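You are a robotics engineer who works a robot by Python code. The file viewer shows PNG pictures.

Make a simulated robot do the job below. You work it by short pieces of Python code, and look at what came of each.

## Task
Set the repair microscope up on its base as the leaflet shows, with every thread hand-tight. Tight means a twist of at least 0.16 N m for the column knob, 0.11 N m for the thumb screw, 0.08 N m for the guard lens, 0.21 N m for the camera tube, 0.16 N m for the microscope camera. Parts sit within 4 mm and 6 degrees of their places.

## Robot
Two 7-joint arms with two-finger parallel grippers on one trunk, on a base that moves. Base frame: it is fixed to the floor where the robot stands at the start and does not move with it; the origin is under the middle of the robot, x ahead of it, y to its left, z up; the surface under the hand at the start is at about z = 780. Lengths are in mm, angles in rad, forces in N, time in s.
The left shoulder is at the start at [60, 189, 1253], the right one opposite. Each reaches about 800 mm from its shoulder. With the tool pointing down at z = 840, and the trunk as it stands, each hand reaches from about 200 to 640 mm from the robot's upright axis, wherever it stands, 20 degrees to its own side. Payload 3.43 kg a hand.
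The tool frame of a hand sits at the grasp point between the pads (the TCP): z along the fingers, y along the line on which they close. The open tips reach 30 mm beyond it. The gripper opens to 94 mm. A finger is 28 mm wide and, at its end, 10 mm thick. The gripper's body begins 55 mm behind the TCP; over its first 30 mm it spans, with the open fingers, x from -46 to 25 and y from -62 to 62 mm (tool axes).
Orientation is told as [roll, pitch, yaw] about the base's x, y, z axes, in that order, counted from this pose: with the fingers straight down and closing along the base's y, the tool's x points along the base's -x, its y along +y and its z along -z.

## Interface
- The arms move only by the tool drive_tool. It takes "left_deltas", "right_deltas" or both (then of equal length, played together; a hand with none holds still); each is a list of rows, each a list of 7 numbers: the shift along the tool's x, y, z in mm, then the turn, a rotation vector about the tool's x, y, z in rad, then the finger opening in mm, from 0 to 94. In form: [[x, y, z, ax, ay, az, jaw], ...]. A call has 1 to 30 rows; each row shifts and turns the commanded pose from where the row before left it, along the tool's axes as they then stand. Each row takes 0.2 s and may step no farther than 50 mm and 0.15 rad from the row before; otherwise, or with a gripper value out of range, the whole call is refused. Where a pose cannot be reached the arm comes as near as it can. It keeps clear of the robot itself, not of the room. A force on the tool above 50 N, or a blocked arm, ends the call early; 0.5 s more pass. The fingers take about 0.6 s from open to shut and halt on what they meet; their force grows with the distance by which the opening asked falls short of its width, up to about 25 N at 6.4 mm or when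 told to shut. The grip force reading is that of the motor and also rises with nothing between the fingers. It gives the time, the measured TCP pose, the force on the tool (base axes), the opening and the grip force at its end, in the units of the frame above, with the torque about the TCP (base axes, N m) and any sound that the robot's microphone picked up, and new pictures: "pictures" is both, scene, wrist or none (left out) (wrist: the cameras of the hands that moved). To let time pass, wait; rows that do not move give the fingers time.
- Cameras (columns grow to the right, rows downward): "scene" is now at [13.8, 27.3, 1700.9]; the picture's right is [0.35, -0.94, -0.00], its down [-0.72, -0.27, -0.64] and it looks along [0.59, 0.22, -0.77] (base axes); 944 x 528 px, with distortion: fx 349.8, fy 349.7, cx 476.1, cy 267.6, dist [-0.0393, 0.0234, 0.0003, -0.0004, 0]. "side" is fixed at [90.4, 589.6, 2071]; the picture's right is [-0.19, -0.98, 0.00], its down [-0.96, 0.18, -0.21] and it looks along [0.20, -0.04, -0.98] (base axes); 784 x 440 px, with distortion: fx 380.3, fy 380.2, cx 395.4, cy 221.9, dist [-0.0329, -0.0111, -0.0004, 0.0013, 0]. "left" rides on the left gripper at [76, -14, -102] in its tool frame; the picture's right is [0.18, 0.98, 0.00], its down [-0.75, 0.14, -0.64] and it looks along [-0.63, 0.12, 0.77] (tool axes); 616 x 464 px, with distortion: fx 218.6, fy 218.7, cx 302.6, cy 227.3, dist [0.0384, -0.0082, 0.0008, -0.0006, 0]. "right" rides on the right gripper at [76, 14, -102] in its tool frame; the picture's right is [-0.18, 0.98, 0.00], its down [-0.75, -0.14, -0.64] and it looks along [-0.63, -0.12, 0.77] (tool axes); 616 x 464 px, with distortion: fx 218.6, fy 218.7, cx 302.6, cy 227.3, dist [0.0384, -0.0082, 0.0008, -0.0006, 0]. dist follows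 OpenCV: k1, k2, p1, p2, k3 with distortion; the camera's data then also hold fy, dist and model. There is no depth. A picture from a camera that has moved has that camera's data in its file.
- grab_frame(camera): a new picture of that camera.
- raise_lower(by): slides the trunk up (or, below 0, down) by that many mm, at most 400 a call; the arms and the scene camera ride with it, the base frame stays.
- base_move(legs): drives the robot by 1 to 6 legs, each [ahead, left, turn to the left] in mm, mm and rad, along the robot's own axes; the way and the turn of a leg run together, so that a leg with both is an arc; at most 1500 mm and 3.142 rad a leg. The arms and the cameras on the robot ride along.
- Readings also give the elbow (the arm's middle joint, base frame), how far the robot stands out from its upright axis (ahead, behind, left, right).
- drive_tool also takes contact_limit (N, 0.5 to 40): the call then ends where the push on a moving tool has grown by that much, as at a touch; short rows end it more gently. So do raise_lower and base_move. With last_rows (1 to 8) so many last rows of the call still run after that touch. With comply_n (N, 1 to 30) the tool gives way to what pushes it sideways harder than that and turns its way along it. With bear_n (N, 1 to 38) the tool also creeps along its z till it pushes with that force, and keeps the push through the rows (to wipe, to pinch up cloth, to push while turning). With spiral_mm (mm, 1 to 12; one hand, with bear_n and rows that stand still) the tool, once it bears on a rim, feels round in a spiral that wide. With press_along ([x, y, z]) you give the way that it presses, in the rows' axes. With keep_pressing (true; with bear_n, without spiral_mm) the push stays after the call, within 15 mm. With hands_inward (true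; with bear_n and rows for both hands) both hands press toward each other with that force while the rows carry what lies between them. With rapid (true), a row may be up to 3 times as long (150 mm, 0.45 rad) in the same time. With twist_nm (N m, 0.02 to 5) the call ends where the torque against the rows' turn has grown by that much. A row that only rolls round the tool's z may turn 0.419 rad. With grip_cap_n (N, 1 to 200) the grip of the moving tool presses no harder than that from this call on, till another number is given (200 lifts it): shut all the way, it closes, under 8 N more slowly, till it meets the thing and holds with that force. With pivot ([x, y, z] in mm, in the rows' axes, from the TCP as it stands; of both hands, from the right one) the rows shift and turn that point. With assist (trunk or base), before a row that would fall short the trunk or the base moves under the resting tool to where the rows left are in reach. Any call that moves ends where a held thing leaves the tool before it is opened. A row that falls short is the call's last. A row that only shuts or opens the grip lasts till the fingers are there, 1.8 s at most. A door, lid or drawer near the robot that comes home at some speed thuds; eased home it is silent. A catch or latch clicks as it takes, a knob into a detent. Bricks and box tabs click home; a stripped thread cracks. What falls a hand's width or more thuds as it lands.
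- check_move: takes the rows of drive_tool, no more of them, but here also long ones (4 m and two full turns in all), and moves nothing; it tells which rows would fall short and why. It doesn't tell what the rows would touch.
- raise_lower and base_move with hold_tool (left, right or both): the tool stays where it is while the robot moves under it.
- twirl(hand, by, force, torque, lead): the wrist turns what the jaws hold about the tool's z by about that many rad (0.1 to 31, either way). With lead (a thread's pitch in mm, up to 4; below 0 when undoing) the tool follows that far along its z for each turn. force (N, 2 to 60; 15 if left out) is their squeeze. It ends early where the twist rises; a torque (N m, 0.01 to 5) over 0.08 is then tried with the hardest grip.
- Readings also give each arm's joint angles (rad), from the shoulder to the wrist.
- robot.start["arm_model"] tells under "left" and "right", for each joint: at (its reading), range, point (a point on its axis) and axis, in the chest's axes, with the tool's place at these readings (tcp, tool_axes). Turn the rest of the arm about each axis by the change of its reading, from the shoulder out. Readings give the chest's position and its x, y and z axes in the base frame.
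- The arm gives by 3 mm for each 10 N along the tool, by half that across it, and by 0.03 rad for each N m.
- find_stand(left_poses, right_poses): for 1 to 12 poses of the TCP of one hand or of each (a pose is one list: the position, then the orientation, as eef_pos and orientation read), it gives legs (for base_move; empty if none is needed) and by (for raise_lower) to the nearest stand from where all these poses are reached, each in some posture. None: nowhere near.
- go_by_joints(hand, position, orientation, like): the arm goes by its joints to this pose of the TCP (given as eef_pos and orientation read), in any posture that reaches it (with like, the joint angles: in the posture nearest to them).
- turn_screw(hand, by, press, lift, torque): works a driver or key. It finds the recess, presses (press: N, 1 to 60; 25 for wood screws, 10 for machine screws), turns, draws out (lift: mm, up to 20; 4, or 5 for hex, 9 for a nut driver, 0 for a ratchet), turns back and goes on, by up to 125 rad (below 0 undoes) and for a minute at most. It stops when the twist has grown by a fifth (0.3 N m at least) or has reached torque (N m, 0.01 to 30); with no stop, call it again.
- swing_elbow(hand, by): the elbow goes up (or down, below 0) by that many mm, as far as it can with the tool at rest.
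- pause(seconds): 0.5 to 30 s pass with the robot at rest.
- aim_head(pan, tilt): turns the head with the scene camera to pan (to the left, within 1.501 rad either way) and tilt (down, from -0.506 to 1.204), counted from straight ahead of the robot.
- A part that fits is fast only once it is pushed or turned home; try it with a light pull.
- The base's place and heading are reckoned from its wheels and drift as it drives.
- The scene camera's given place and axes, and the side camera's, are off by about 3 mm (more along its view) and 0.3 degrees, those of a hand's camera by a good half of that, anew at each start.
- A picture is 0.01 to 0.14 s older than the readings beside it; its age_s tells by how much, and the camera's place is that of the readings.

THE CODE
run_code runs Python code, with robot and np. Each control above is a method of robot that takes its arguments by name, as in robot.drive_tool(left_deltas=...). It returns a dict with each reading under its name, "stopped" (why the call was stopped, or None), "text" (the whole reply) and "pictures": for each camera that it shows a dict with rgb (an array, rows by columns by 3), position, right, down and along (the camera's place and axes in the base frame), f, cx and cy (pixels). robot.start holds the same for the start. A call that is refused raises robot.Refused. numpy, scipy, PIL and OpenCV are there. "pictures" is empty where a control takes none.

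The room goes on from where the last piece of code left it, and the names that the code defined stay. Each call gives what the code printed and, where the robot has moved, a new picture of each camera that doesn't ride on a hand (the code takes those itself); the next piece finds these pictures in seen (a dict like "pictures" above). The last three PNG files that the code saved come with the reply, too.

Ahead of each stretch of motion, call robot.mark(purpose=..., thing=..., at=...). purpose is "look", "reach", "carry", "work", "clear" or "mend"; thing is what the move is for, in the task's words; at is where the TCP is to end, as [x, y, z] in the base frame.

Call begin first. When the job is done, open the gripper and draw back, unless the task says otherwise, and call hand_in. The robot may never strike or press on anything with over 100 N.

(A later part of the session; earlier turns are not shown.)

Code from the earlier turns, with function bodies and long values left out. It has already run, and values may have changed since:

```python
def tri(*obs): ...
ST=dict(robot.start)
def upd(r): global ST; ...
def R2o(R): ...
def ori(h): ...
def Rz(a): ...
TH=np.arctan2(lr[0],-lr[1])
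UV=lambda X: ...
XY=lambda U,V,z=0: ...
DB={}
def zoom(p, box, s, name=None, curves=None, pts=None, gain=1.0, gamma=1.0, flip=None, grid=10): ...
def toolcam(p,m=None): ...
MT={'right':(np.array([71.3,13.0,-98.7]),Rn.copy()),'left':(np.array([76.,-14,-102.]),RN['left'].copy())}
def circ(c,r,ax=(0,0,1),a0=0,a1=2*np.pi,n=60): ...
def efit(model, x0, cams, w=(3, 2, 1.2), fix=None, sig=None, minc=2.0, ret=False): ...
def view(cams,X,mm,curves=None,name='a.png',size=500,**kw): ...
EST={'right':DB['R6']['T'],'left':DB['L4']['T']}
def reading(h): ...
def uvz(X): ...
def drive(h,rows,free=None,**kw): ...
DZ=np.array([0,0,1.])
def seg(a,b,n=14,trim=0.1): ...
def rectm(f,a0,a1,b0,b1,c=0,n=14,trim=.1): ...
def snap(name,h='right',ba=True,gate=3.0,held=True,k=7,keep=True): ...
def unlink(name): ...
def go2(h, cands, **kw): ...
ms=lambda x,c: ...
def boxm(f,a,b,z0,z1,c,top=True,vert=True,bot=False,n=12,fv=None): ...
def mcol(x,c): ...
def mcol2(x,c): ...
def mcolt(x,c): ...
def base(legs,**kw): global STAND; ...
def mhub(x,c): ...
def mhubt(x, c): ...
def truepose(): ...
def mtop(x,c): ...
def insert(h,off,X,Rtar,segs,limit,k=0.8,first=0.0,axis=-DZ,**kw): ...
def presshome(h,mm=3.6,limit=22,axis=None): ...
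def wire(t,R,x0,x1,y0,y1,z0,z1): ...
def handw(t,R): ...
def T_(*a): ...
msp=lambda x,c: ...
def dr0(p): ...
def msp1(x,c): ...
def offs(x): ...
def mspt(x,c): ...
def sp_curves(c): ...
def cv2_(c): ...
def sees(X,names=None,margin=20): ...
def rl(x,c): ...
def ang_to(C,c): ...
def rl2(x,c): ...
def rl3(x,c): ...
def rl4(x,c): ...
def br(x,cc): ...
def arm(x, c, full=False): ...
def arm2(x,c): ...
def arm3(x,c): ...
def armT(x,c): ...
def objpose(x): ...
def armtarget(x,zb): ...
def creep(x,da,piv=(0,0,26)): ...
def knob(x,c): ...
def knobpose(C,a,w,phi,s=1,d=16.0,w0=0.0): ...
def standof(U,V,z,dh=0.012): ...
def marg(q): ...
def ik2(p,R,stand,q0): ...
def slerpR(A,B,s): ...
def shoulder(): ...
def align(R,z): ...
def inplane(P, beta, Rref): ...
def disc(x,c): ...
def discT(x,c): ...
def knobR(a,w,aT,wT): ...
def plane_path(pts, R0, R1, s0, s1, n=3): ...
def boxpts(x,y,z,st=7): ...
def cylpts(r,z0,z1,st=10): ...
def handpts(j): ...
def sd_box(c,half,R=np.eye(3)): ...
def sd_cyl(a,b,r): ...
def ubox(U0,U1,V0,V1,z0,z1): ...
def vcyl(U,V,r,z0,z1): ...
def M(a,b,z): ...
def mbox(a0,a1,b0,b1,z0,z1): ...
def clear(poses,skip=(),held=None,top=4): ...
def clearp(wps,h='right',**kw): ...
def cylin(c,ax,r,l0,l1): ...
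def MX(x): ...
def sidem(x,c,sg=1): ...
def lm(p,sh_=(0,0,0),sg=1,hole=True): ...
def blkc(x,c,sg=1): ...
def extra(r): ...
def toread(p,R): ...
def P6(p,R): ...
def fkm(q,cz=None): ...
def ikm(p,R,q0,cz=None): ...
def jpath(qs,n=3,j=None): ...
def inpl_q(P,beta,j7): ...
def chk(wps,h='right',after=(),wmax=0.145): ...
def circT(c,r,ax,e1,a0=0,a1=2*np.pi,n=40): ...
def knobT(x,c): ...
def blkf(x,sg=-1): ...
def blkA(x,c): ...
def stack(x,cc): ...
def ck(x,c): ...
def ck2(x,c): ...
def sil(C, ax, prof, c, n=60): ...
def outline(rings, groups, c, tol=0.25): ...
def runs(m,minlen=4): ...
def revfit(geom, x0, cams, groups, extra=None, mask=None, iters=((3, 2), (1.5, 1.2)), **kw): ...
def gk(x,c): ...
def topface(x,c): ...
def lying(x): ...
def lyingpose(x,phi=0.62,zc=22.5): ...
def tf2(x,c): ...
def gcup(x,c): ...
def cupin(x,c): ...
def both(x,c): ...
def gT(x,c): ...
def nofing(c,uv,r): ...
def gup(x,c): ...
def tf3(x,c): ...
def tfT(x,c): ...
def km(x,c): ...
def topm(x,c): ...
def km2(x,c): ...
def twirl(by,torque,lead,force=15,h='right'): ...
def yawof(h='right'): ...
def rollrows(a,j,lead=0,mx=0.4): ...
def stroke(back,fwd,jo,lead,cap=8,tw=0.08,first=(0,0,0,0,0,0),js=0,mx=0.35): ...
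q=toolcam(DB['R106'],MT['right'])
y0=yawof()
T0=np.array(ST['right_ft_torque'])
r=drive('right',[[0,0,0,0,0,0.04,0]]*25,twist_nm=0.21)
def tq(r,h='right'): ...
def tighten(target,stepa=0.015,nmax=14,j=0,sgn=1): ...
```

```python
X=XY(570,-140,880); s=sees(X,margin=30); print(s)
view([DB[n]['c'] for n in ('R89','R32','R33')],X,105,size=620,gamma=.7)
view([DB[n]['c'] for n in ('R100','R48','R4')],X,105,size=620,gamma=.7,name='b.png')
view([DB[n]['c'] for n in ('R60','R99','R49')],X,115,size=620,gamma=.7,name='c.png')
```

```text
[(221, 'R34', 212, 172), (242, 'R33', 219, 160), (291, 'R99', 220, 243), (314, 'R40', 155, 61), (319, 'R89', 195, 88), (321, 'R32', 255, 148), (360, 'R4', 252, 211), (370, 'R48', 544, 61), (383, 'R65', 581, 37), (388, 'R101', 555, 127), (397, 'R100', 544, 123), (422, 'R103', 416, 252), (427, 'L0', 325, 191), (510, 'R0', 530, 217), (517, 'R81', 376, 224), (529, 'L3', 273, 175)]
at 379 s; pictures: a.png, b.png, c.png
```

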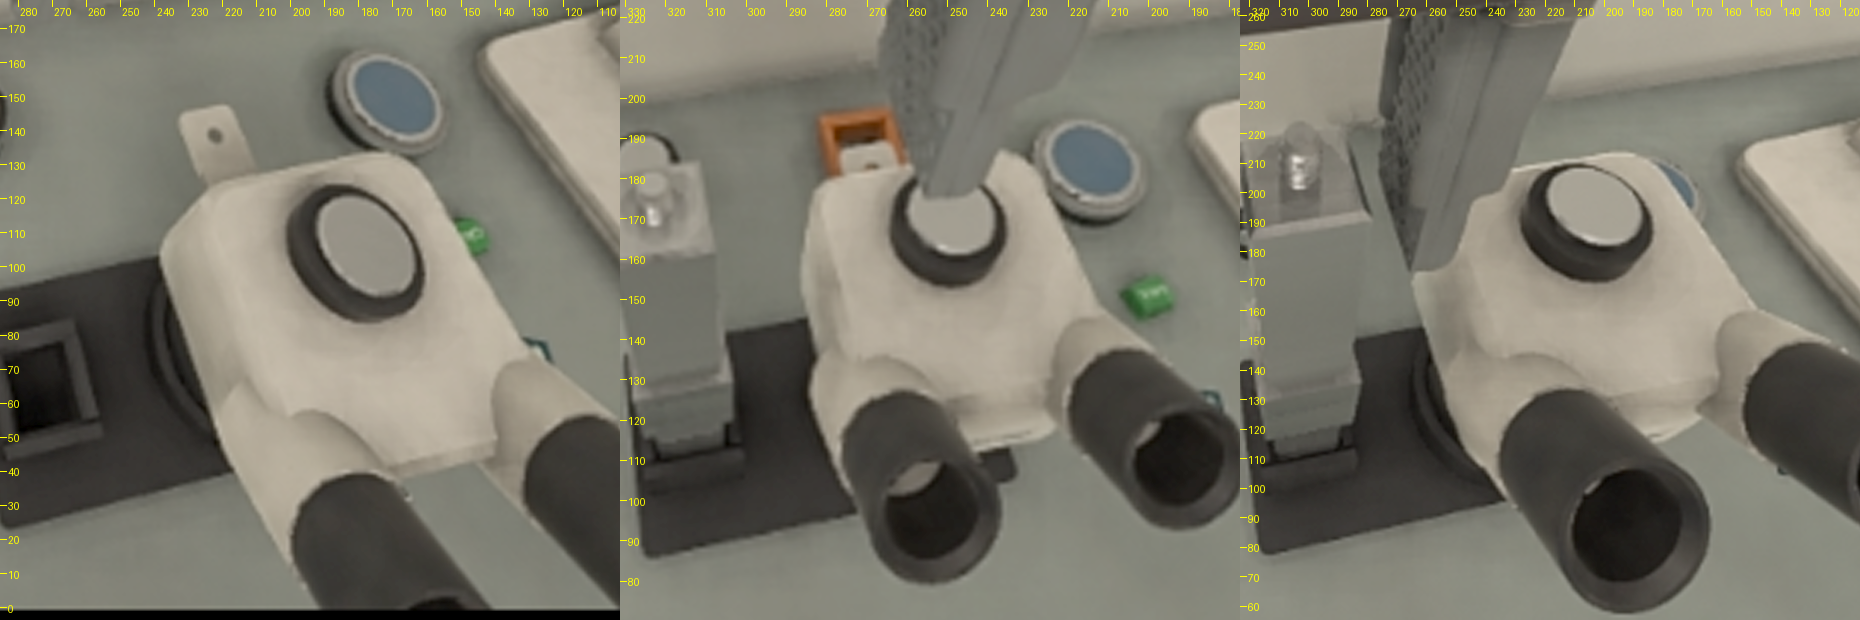

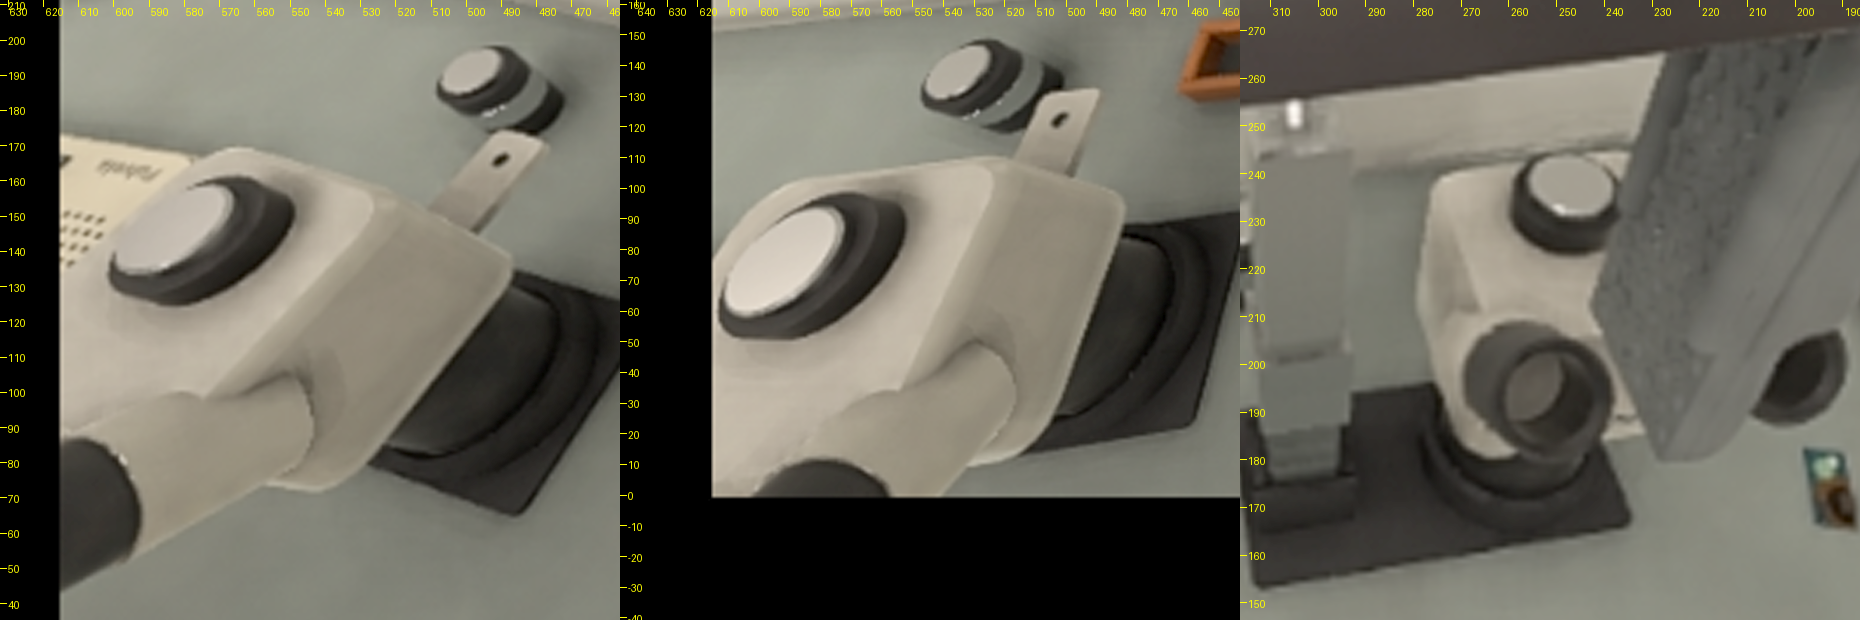

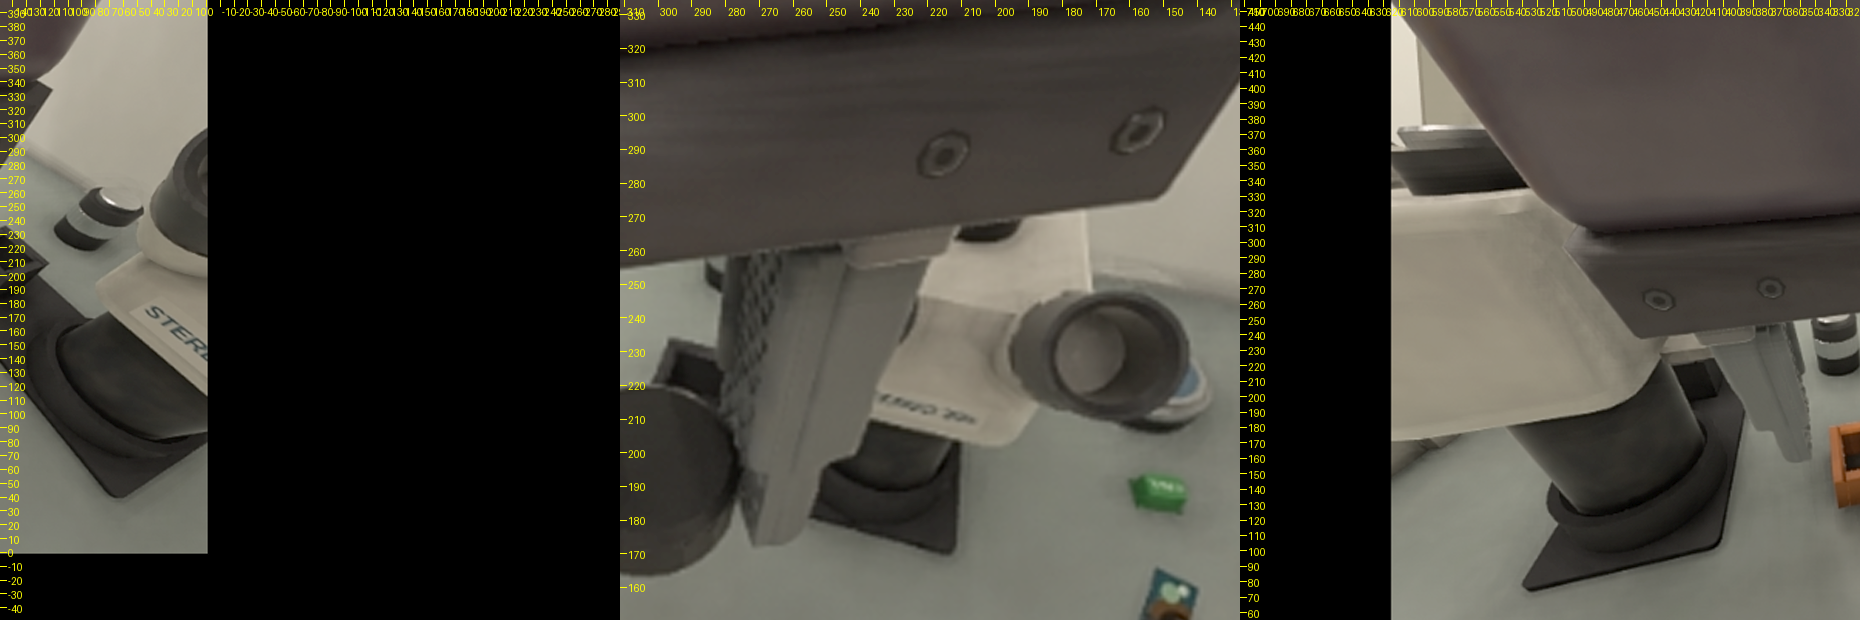

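```python
def HF(x):  # head frame: U,V,yaw
    Rm=Rz(TH+x[2]); o=XY(x[0],x[1],0); return (lambda a,b,z:o+Rm@np.array([a,b,0.])+[0,0,z]),Rm
CH={n:DB[n]['c'] for n in ('R89','R32','R33','R100','R48','R99','R4','R34','R49')}
def nm(c): return [k for k,v in CH.items() if v is c][0]
def headA(x,c):
    f,Rm=HF(x); n=nm(c); pa,pz,pr,tz,ea,eb,ez,el,er=x[3:12]; cu=[]
    if n in('R89','R33','R100','R48','R34'): cu.append(circ(f(pa,0,pz),pr,n=40))
    if n in('R89','R100','R48'): cu.append(circ(f(62,0,tz),2.7,n=20))
    ax=Rm@np.array([-np.cos(el),0,np.sin(el)])
    for s,ns in ((1,('R32','R33','R4')),(-1,('R32','R99','R89'))):
        if n in ns:
            C=f(ea,s*eb,ez); cu.append(circT(C,er,ax,DZ,np.pi-1.6,np.pi+1.6,30) if n!='R99' else circT(C,er,ax,DZ,n=40))
    return cu
x0=[569.8,-139.7,0,10,932,12.5,862,-62,31.5,937,0.785,15]
cams=[CH[n] for n in ('R89','R32','R33','R100','R48','R99','R4')]
xh=efit(headA,x0,cams,w=(3,2,1.2))
view(cams[:3],X+[0,0,30],85,lambda c:headA(xh,c),size=620,gamma=.7); view(cams[3:6],X+[0,0,30],85,lambda c:headA(xh,c),size=620,gamma=.7,name='b.png')
```

```text
fit [ 569.46  -140.789    0.011    8.104  933.372   12.376  862.149  -61.117   32.854  934.921    0.751   15.23 ] n 320 med 0.18
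at 379 s; pictures: a.png, b.png
```

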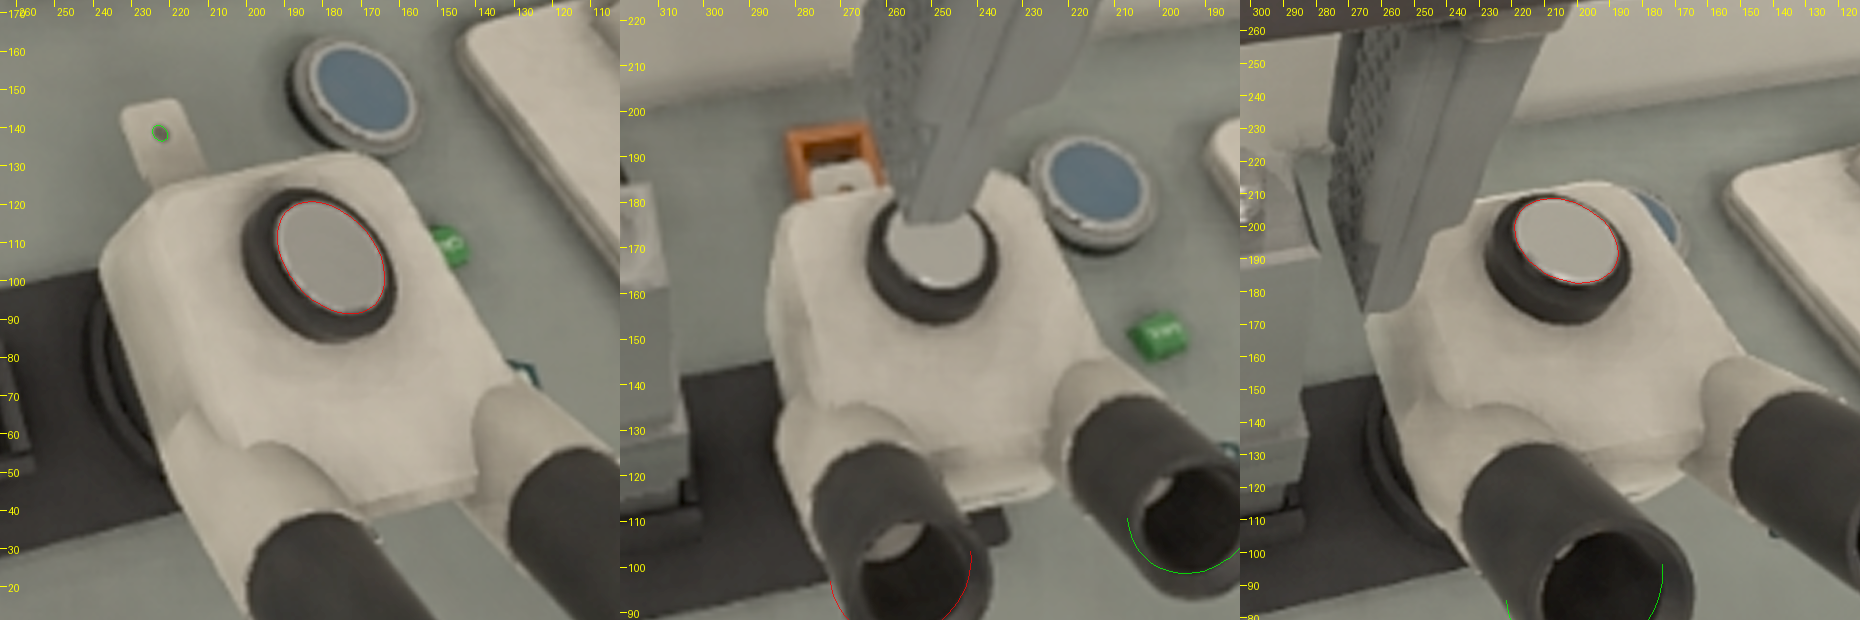

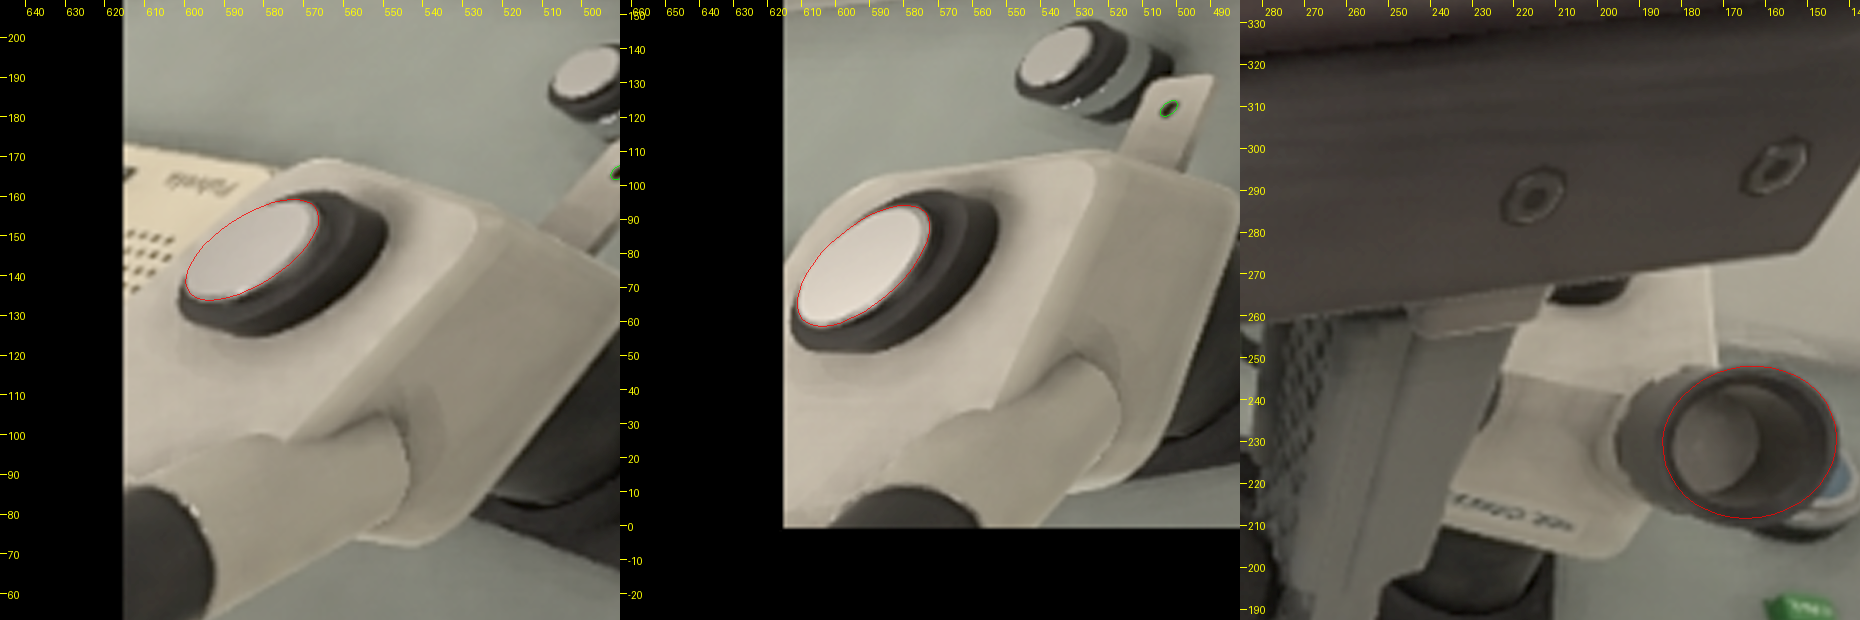

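```python
E1,e=tri((CH['R32'],252,96.5),(CH['R33'],192.5,84.5),(CH['R4'],250.5,192)); print(uvz(E1),e)
E2,e=tri((CH['R32'],193.5,108.5),(CH['R99'],163,229)); print(uvz(E2),e)
x0=xh.copy(); x0[2]=0; x0[7]=(UV(E1)[0]+UV(E2)[0])/2-569.5; x0[8]=abs(UV(E1)[1]-UV(E2)[1])/2; x0[9]=(E1[2]+E2[2])/2; x0[10]=.785; x0[11]=15.2
xh=efit(headA,x0,cams,w=(3,2,1.2))
def body(x,b=(-42,42,36,858,918)):
    f,Rm=HF(x); a0,a1,bw,z0,z1=b
    return rectm(lambda a,bb,cc:f(a,bb,z1),a0,a1,-bw,bw,trim=0)+rectm(lambda a,bb,cc:f(a,bb,z0),a0,a1,-bw,bw,trim=0)+[circ(f(0,0,797),27.5),circ(f(0,0,797),33)]
view([CH[n] for n in('R89','R32','R100')],X+[-10,0,10],110,lambda c:headA(xh,c)+body(xh),size=620,gamma=.7)
view([CH[n] for n in('R99','R48','R49')],X+[-10,0,-10],110,lambda c:headA(xh,c)+body(xh),size=620,gamma=.7,name='b.png')
```

```text
[ 505.062 -111.611  933.596] [0.85, 0.91, 0.44]
[ 504.644 -171.853  937.628] [1.71, 1.71]
   fit [ 569.421 -140.774    0.009    8.138  933.375   12.377  862.284  -65.123   30.997  937.412    0.775   15.935] n 357 med 0.14
at 379 s; pictures: a.png, b.png
```

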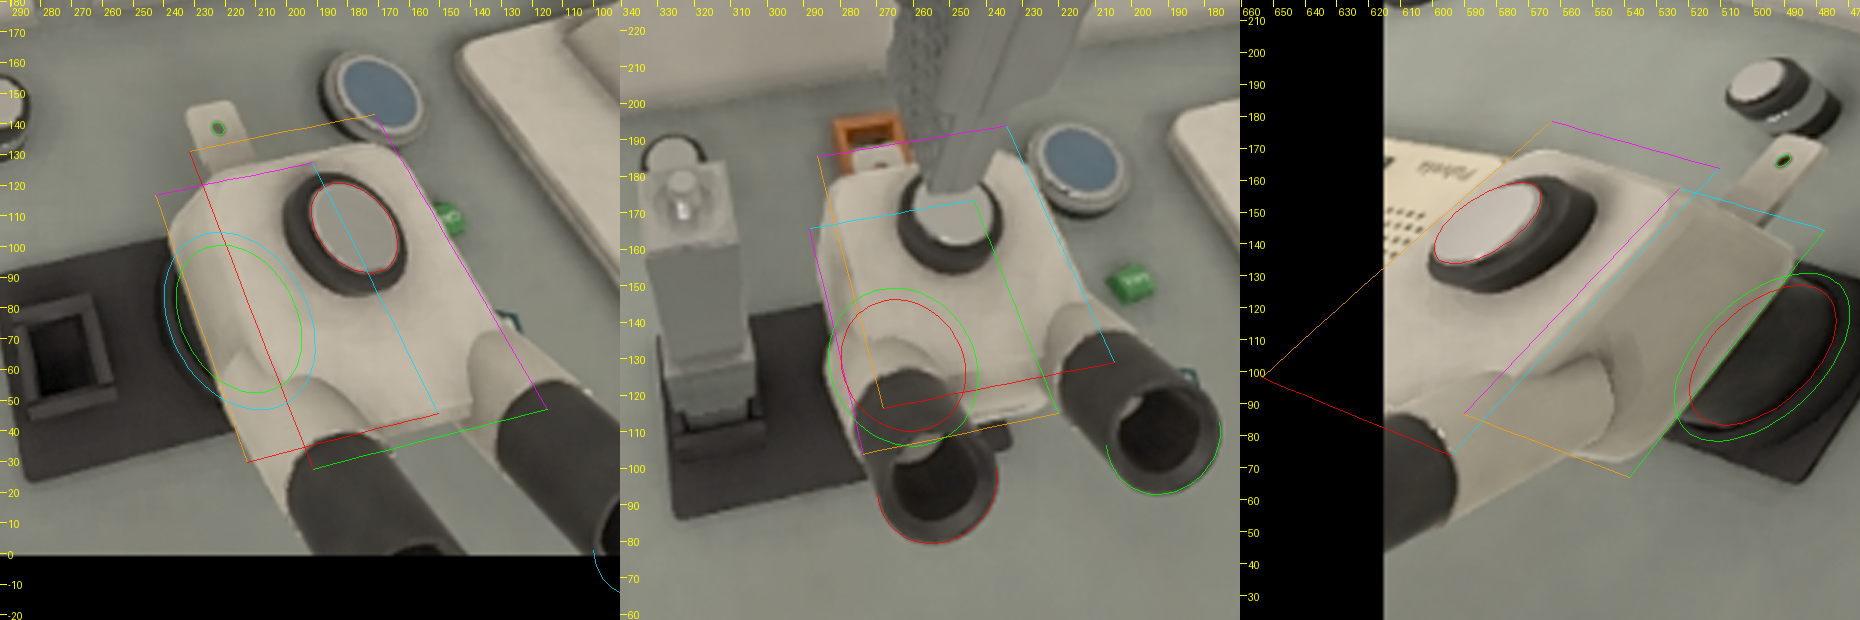

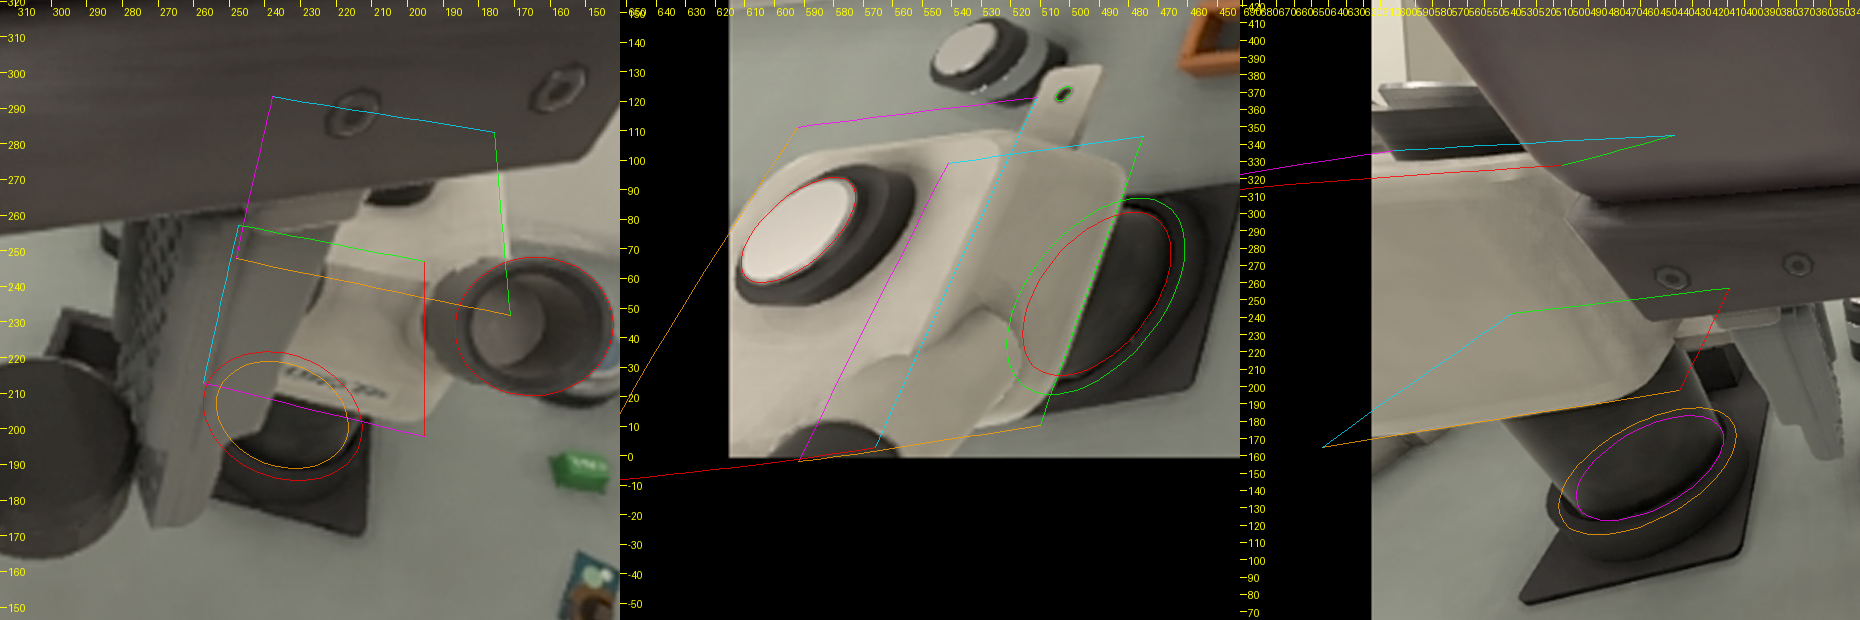

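```python
fH,RH=HF(xh)
def bodyS(x,c):
    bt,zt,bb,zb,at,ab,af,ro,zr=x; n=nm(c); cu=[]; L=lambda a0,a1,b,z:seg(fH(a0,b,z),fH(a1,b,z),14,0); W=lambda a,b0,b1,z:seg(fH(a,b0,z),fH(a,b1,z),12,0)
    if n=='R89': cu=[L(-10,25,-bt,zt),L(-15,25,bb,zb),W(at,-22,5,zt)]
    if n=='R32': cu=[L(-5,25,-bt,zt),L(-5,20,bb,zb)]
    if n=='R33': cu=[L(-5,25,-bt,zt),W(at,-22,0,zt)]
    if n=='R100': cu=[L(-25,28,-bb,zb),L(10,25,bt,zt),W(at,0,25,zt)]
    if n=='R48': cu=[L(-25,28,-bb,zb),W(at,-10,25,zt)]
    if n=='R99': cu=[L(-10,20,-bt,zt),W(af,-28,0,zb)]
    if n=='R49': cu=[L(-8,25,-bb,zb),L(8,18,-bt,zt)]
    return cu
cams=[CH[n] for n in('R89','R32','R33','R100','R48','R99','R49')]
xb_=efit(bodyS,[33,915,35.5,858,33,36,-40,27.5,797],cams,w=(4,2.5,1.2),fix=[5,7,8])
view([CH[n] for n in('R89','R32','R100')],X+[0,0,0],80,lambda c:bodyS(xb_,c),size=620,gamma=.8)
view([CH[n] for n in('R99','R48','R49')],X+[0,0,0],80,lambda c:bodyS(xb_,c),size=620,gamma=.8,name='b.png')
```

```text
fit [ 29.425 915.852  37.625 859.171  34.317  36.    -39.432  27.5   797.   ] n 164 med 0.17
at 379 s; pictures: a.png, b.png
```

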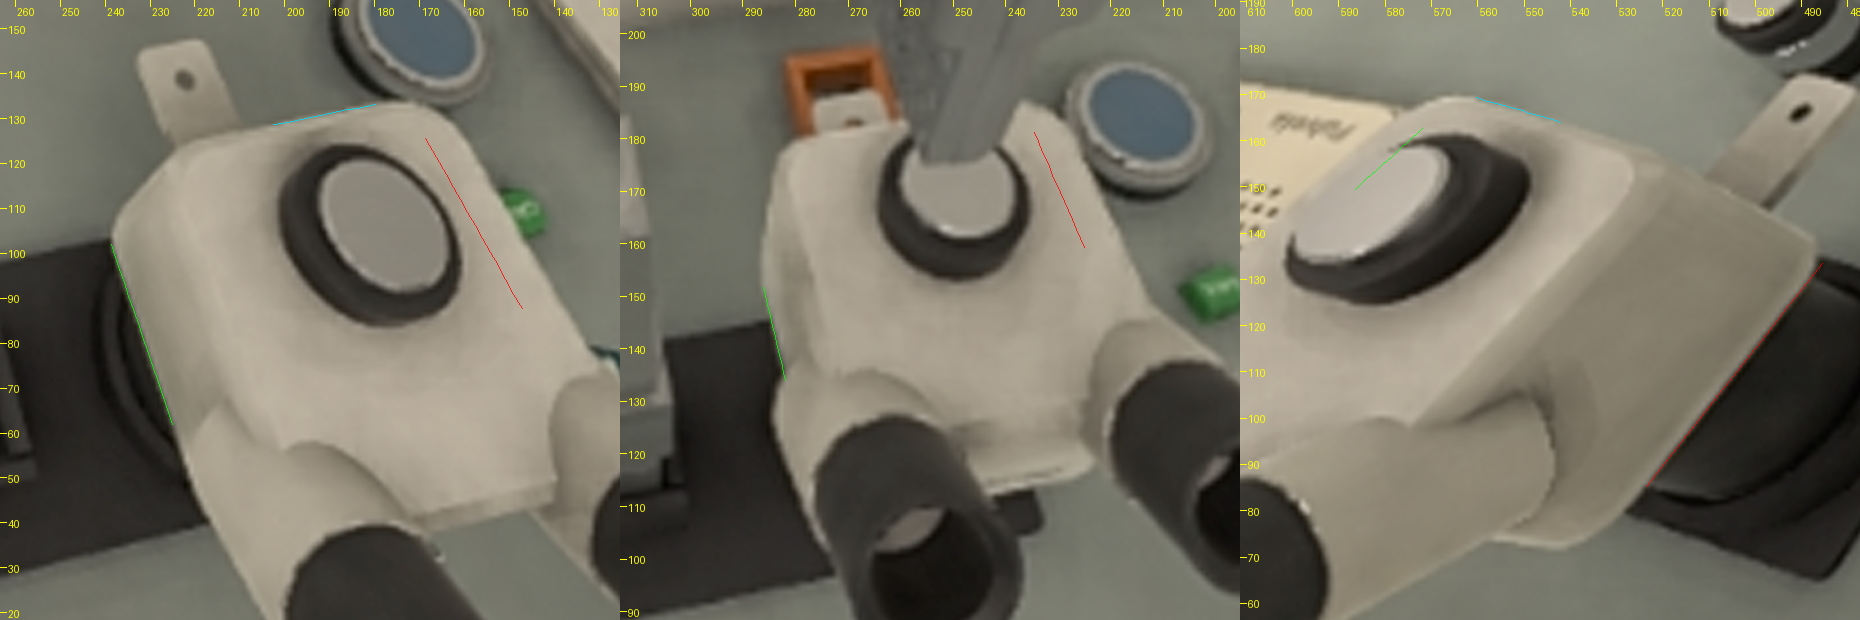

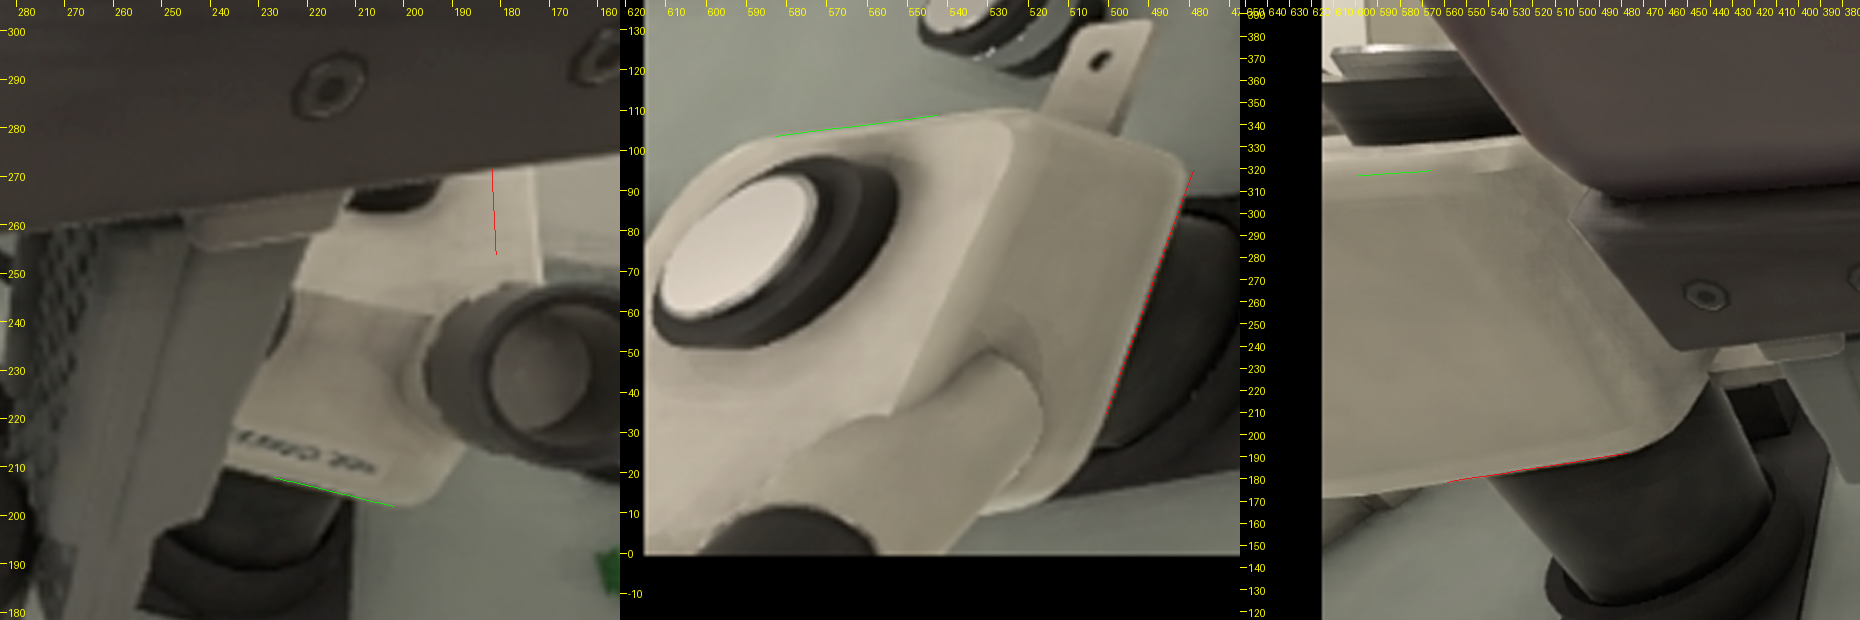

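```python
cams=[CH[n] for n in('R89','R32','R33','R100','R48','R99')]
xb_=efit(bodyS,[36.5,916,37.6,859,34,36,-39.4,27.5,797],cams,w=(2.5,1.5,1.2),fix=[5,7,8])
view([CH[n] for n in('R89','R32','R100')],X+[0,0,0],80,lambda c:bodyS(xb_,c),size=620,gamma=.8)
zoom(CH['R49'],(380,60,616,380),3.5,'b.png',gamma=.7,curves=[circ(fH(0,0,z),27.5) for z in (782,800,857)]+[circ(fH(0,0,800),34),circ(fH(8.1,0,926),17.5),circ(fH(8.1,0,918),17.5),circ(fH(8.1,0,933.4),12.4)])
```

```text
fit [ 37.663 917.173  37.951 860.063  33.979  36.    -40.139  27.5   797.   ] n 177 med 0.10
at 379 s; pictures: a.png, b.png
```

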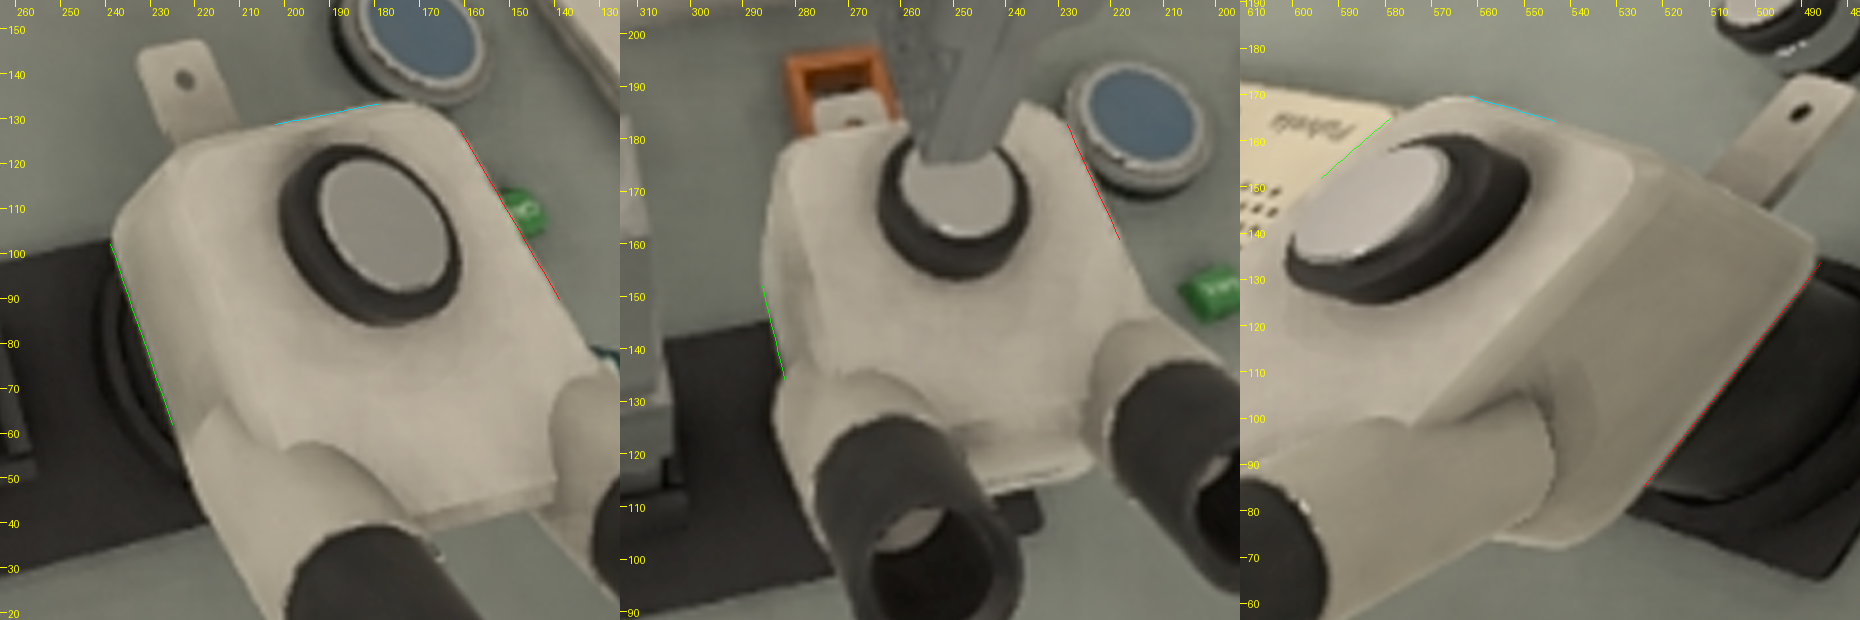

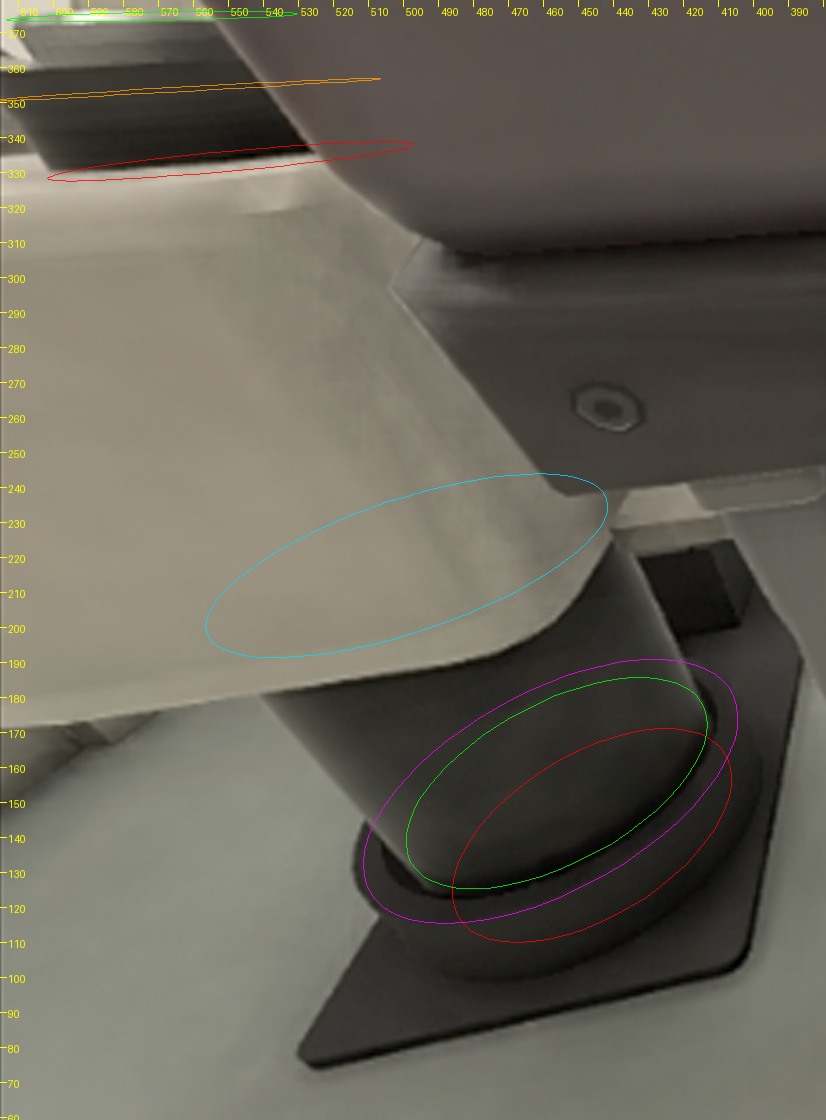

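```python
import inspect
from PIL import Image
s=robot.grab_frame(camera='scene')['pictures']['scene']; d=robot.grab_frame(camera='side')['pictures']['side']; rr=robot.grab_frame(camera='right')['pictures']['right']
Image.fromarray(s['rgb']).resize((1888,1056),Image.LANCZOS).save('a.png'); Image.fromarray(d['rgb']).resize((1568,880),Image.LANCZOS).save('b.png'); Image.fromarray(rr['rgb']).resize((1232,928),Image.LANCZOS).save('c.png')
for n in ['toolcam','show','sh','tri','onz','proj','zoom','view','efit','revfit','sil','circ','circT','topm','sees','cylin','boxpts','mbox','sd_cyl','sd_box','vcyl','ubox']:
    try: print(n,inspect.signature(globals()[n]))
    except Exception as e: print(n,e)
```

```text
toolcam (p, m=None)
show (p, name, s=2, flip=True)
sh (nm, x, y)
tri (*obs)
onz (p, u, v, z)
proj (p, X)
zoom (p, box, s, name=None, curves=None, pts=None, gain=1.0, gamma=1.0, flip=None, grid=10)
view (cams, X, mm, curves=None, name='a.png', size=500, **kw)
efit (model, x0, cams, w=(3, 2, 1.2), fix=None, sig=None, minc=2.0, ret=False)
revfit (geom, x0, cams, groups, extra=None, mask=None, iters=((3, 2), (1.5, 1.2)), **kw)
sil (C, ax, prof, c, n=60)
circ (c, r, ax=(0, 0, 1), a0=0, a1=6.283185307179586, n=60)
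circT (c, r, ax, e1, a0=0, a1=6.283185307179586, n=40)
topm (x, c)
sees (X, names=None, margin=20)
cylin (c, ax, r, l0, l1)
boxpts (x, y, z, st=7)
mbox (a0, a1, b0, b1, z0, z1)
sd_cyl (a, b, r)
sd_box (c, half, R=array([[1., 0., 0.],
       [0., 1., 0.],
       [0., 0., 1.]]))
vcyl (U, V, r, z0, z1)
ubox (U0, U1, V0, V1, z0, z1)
at 379 s; pictures: a.png, b.png, c.png
```

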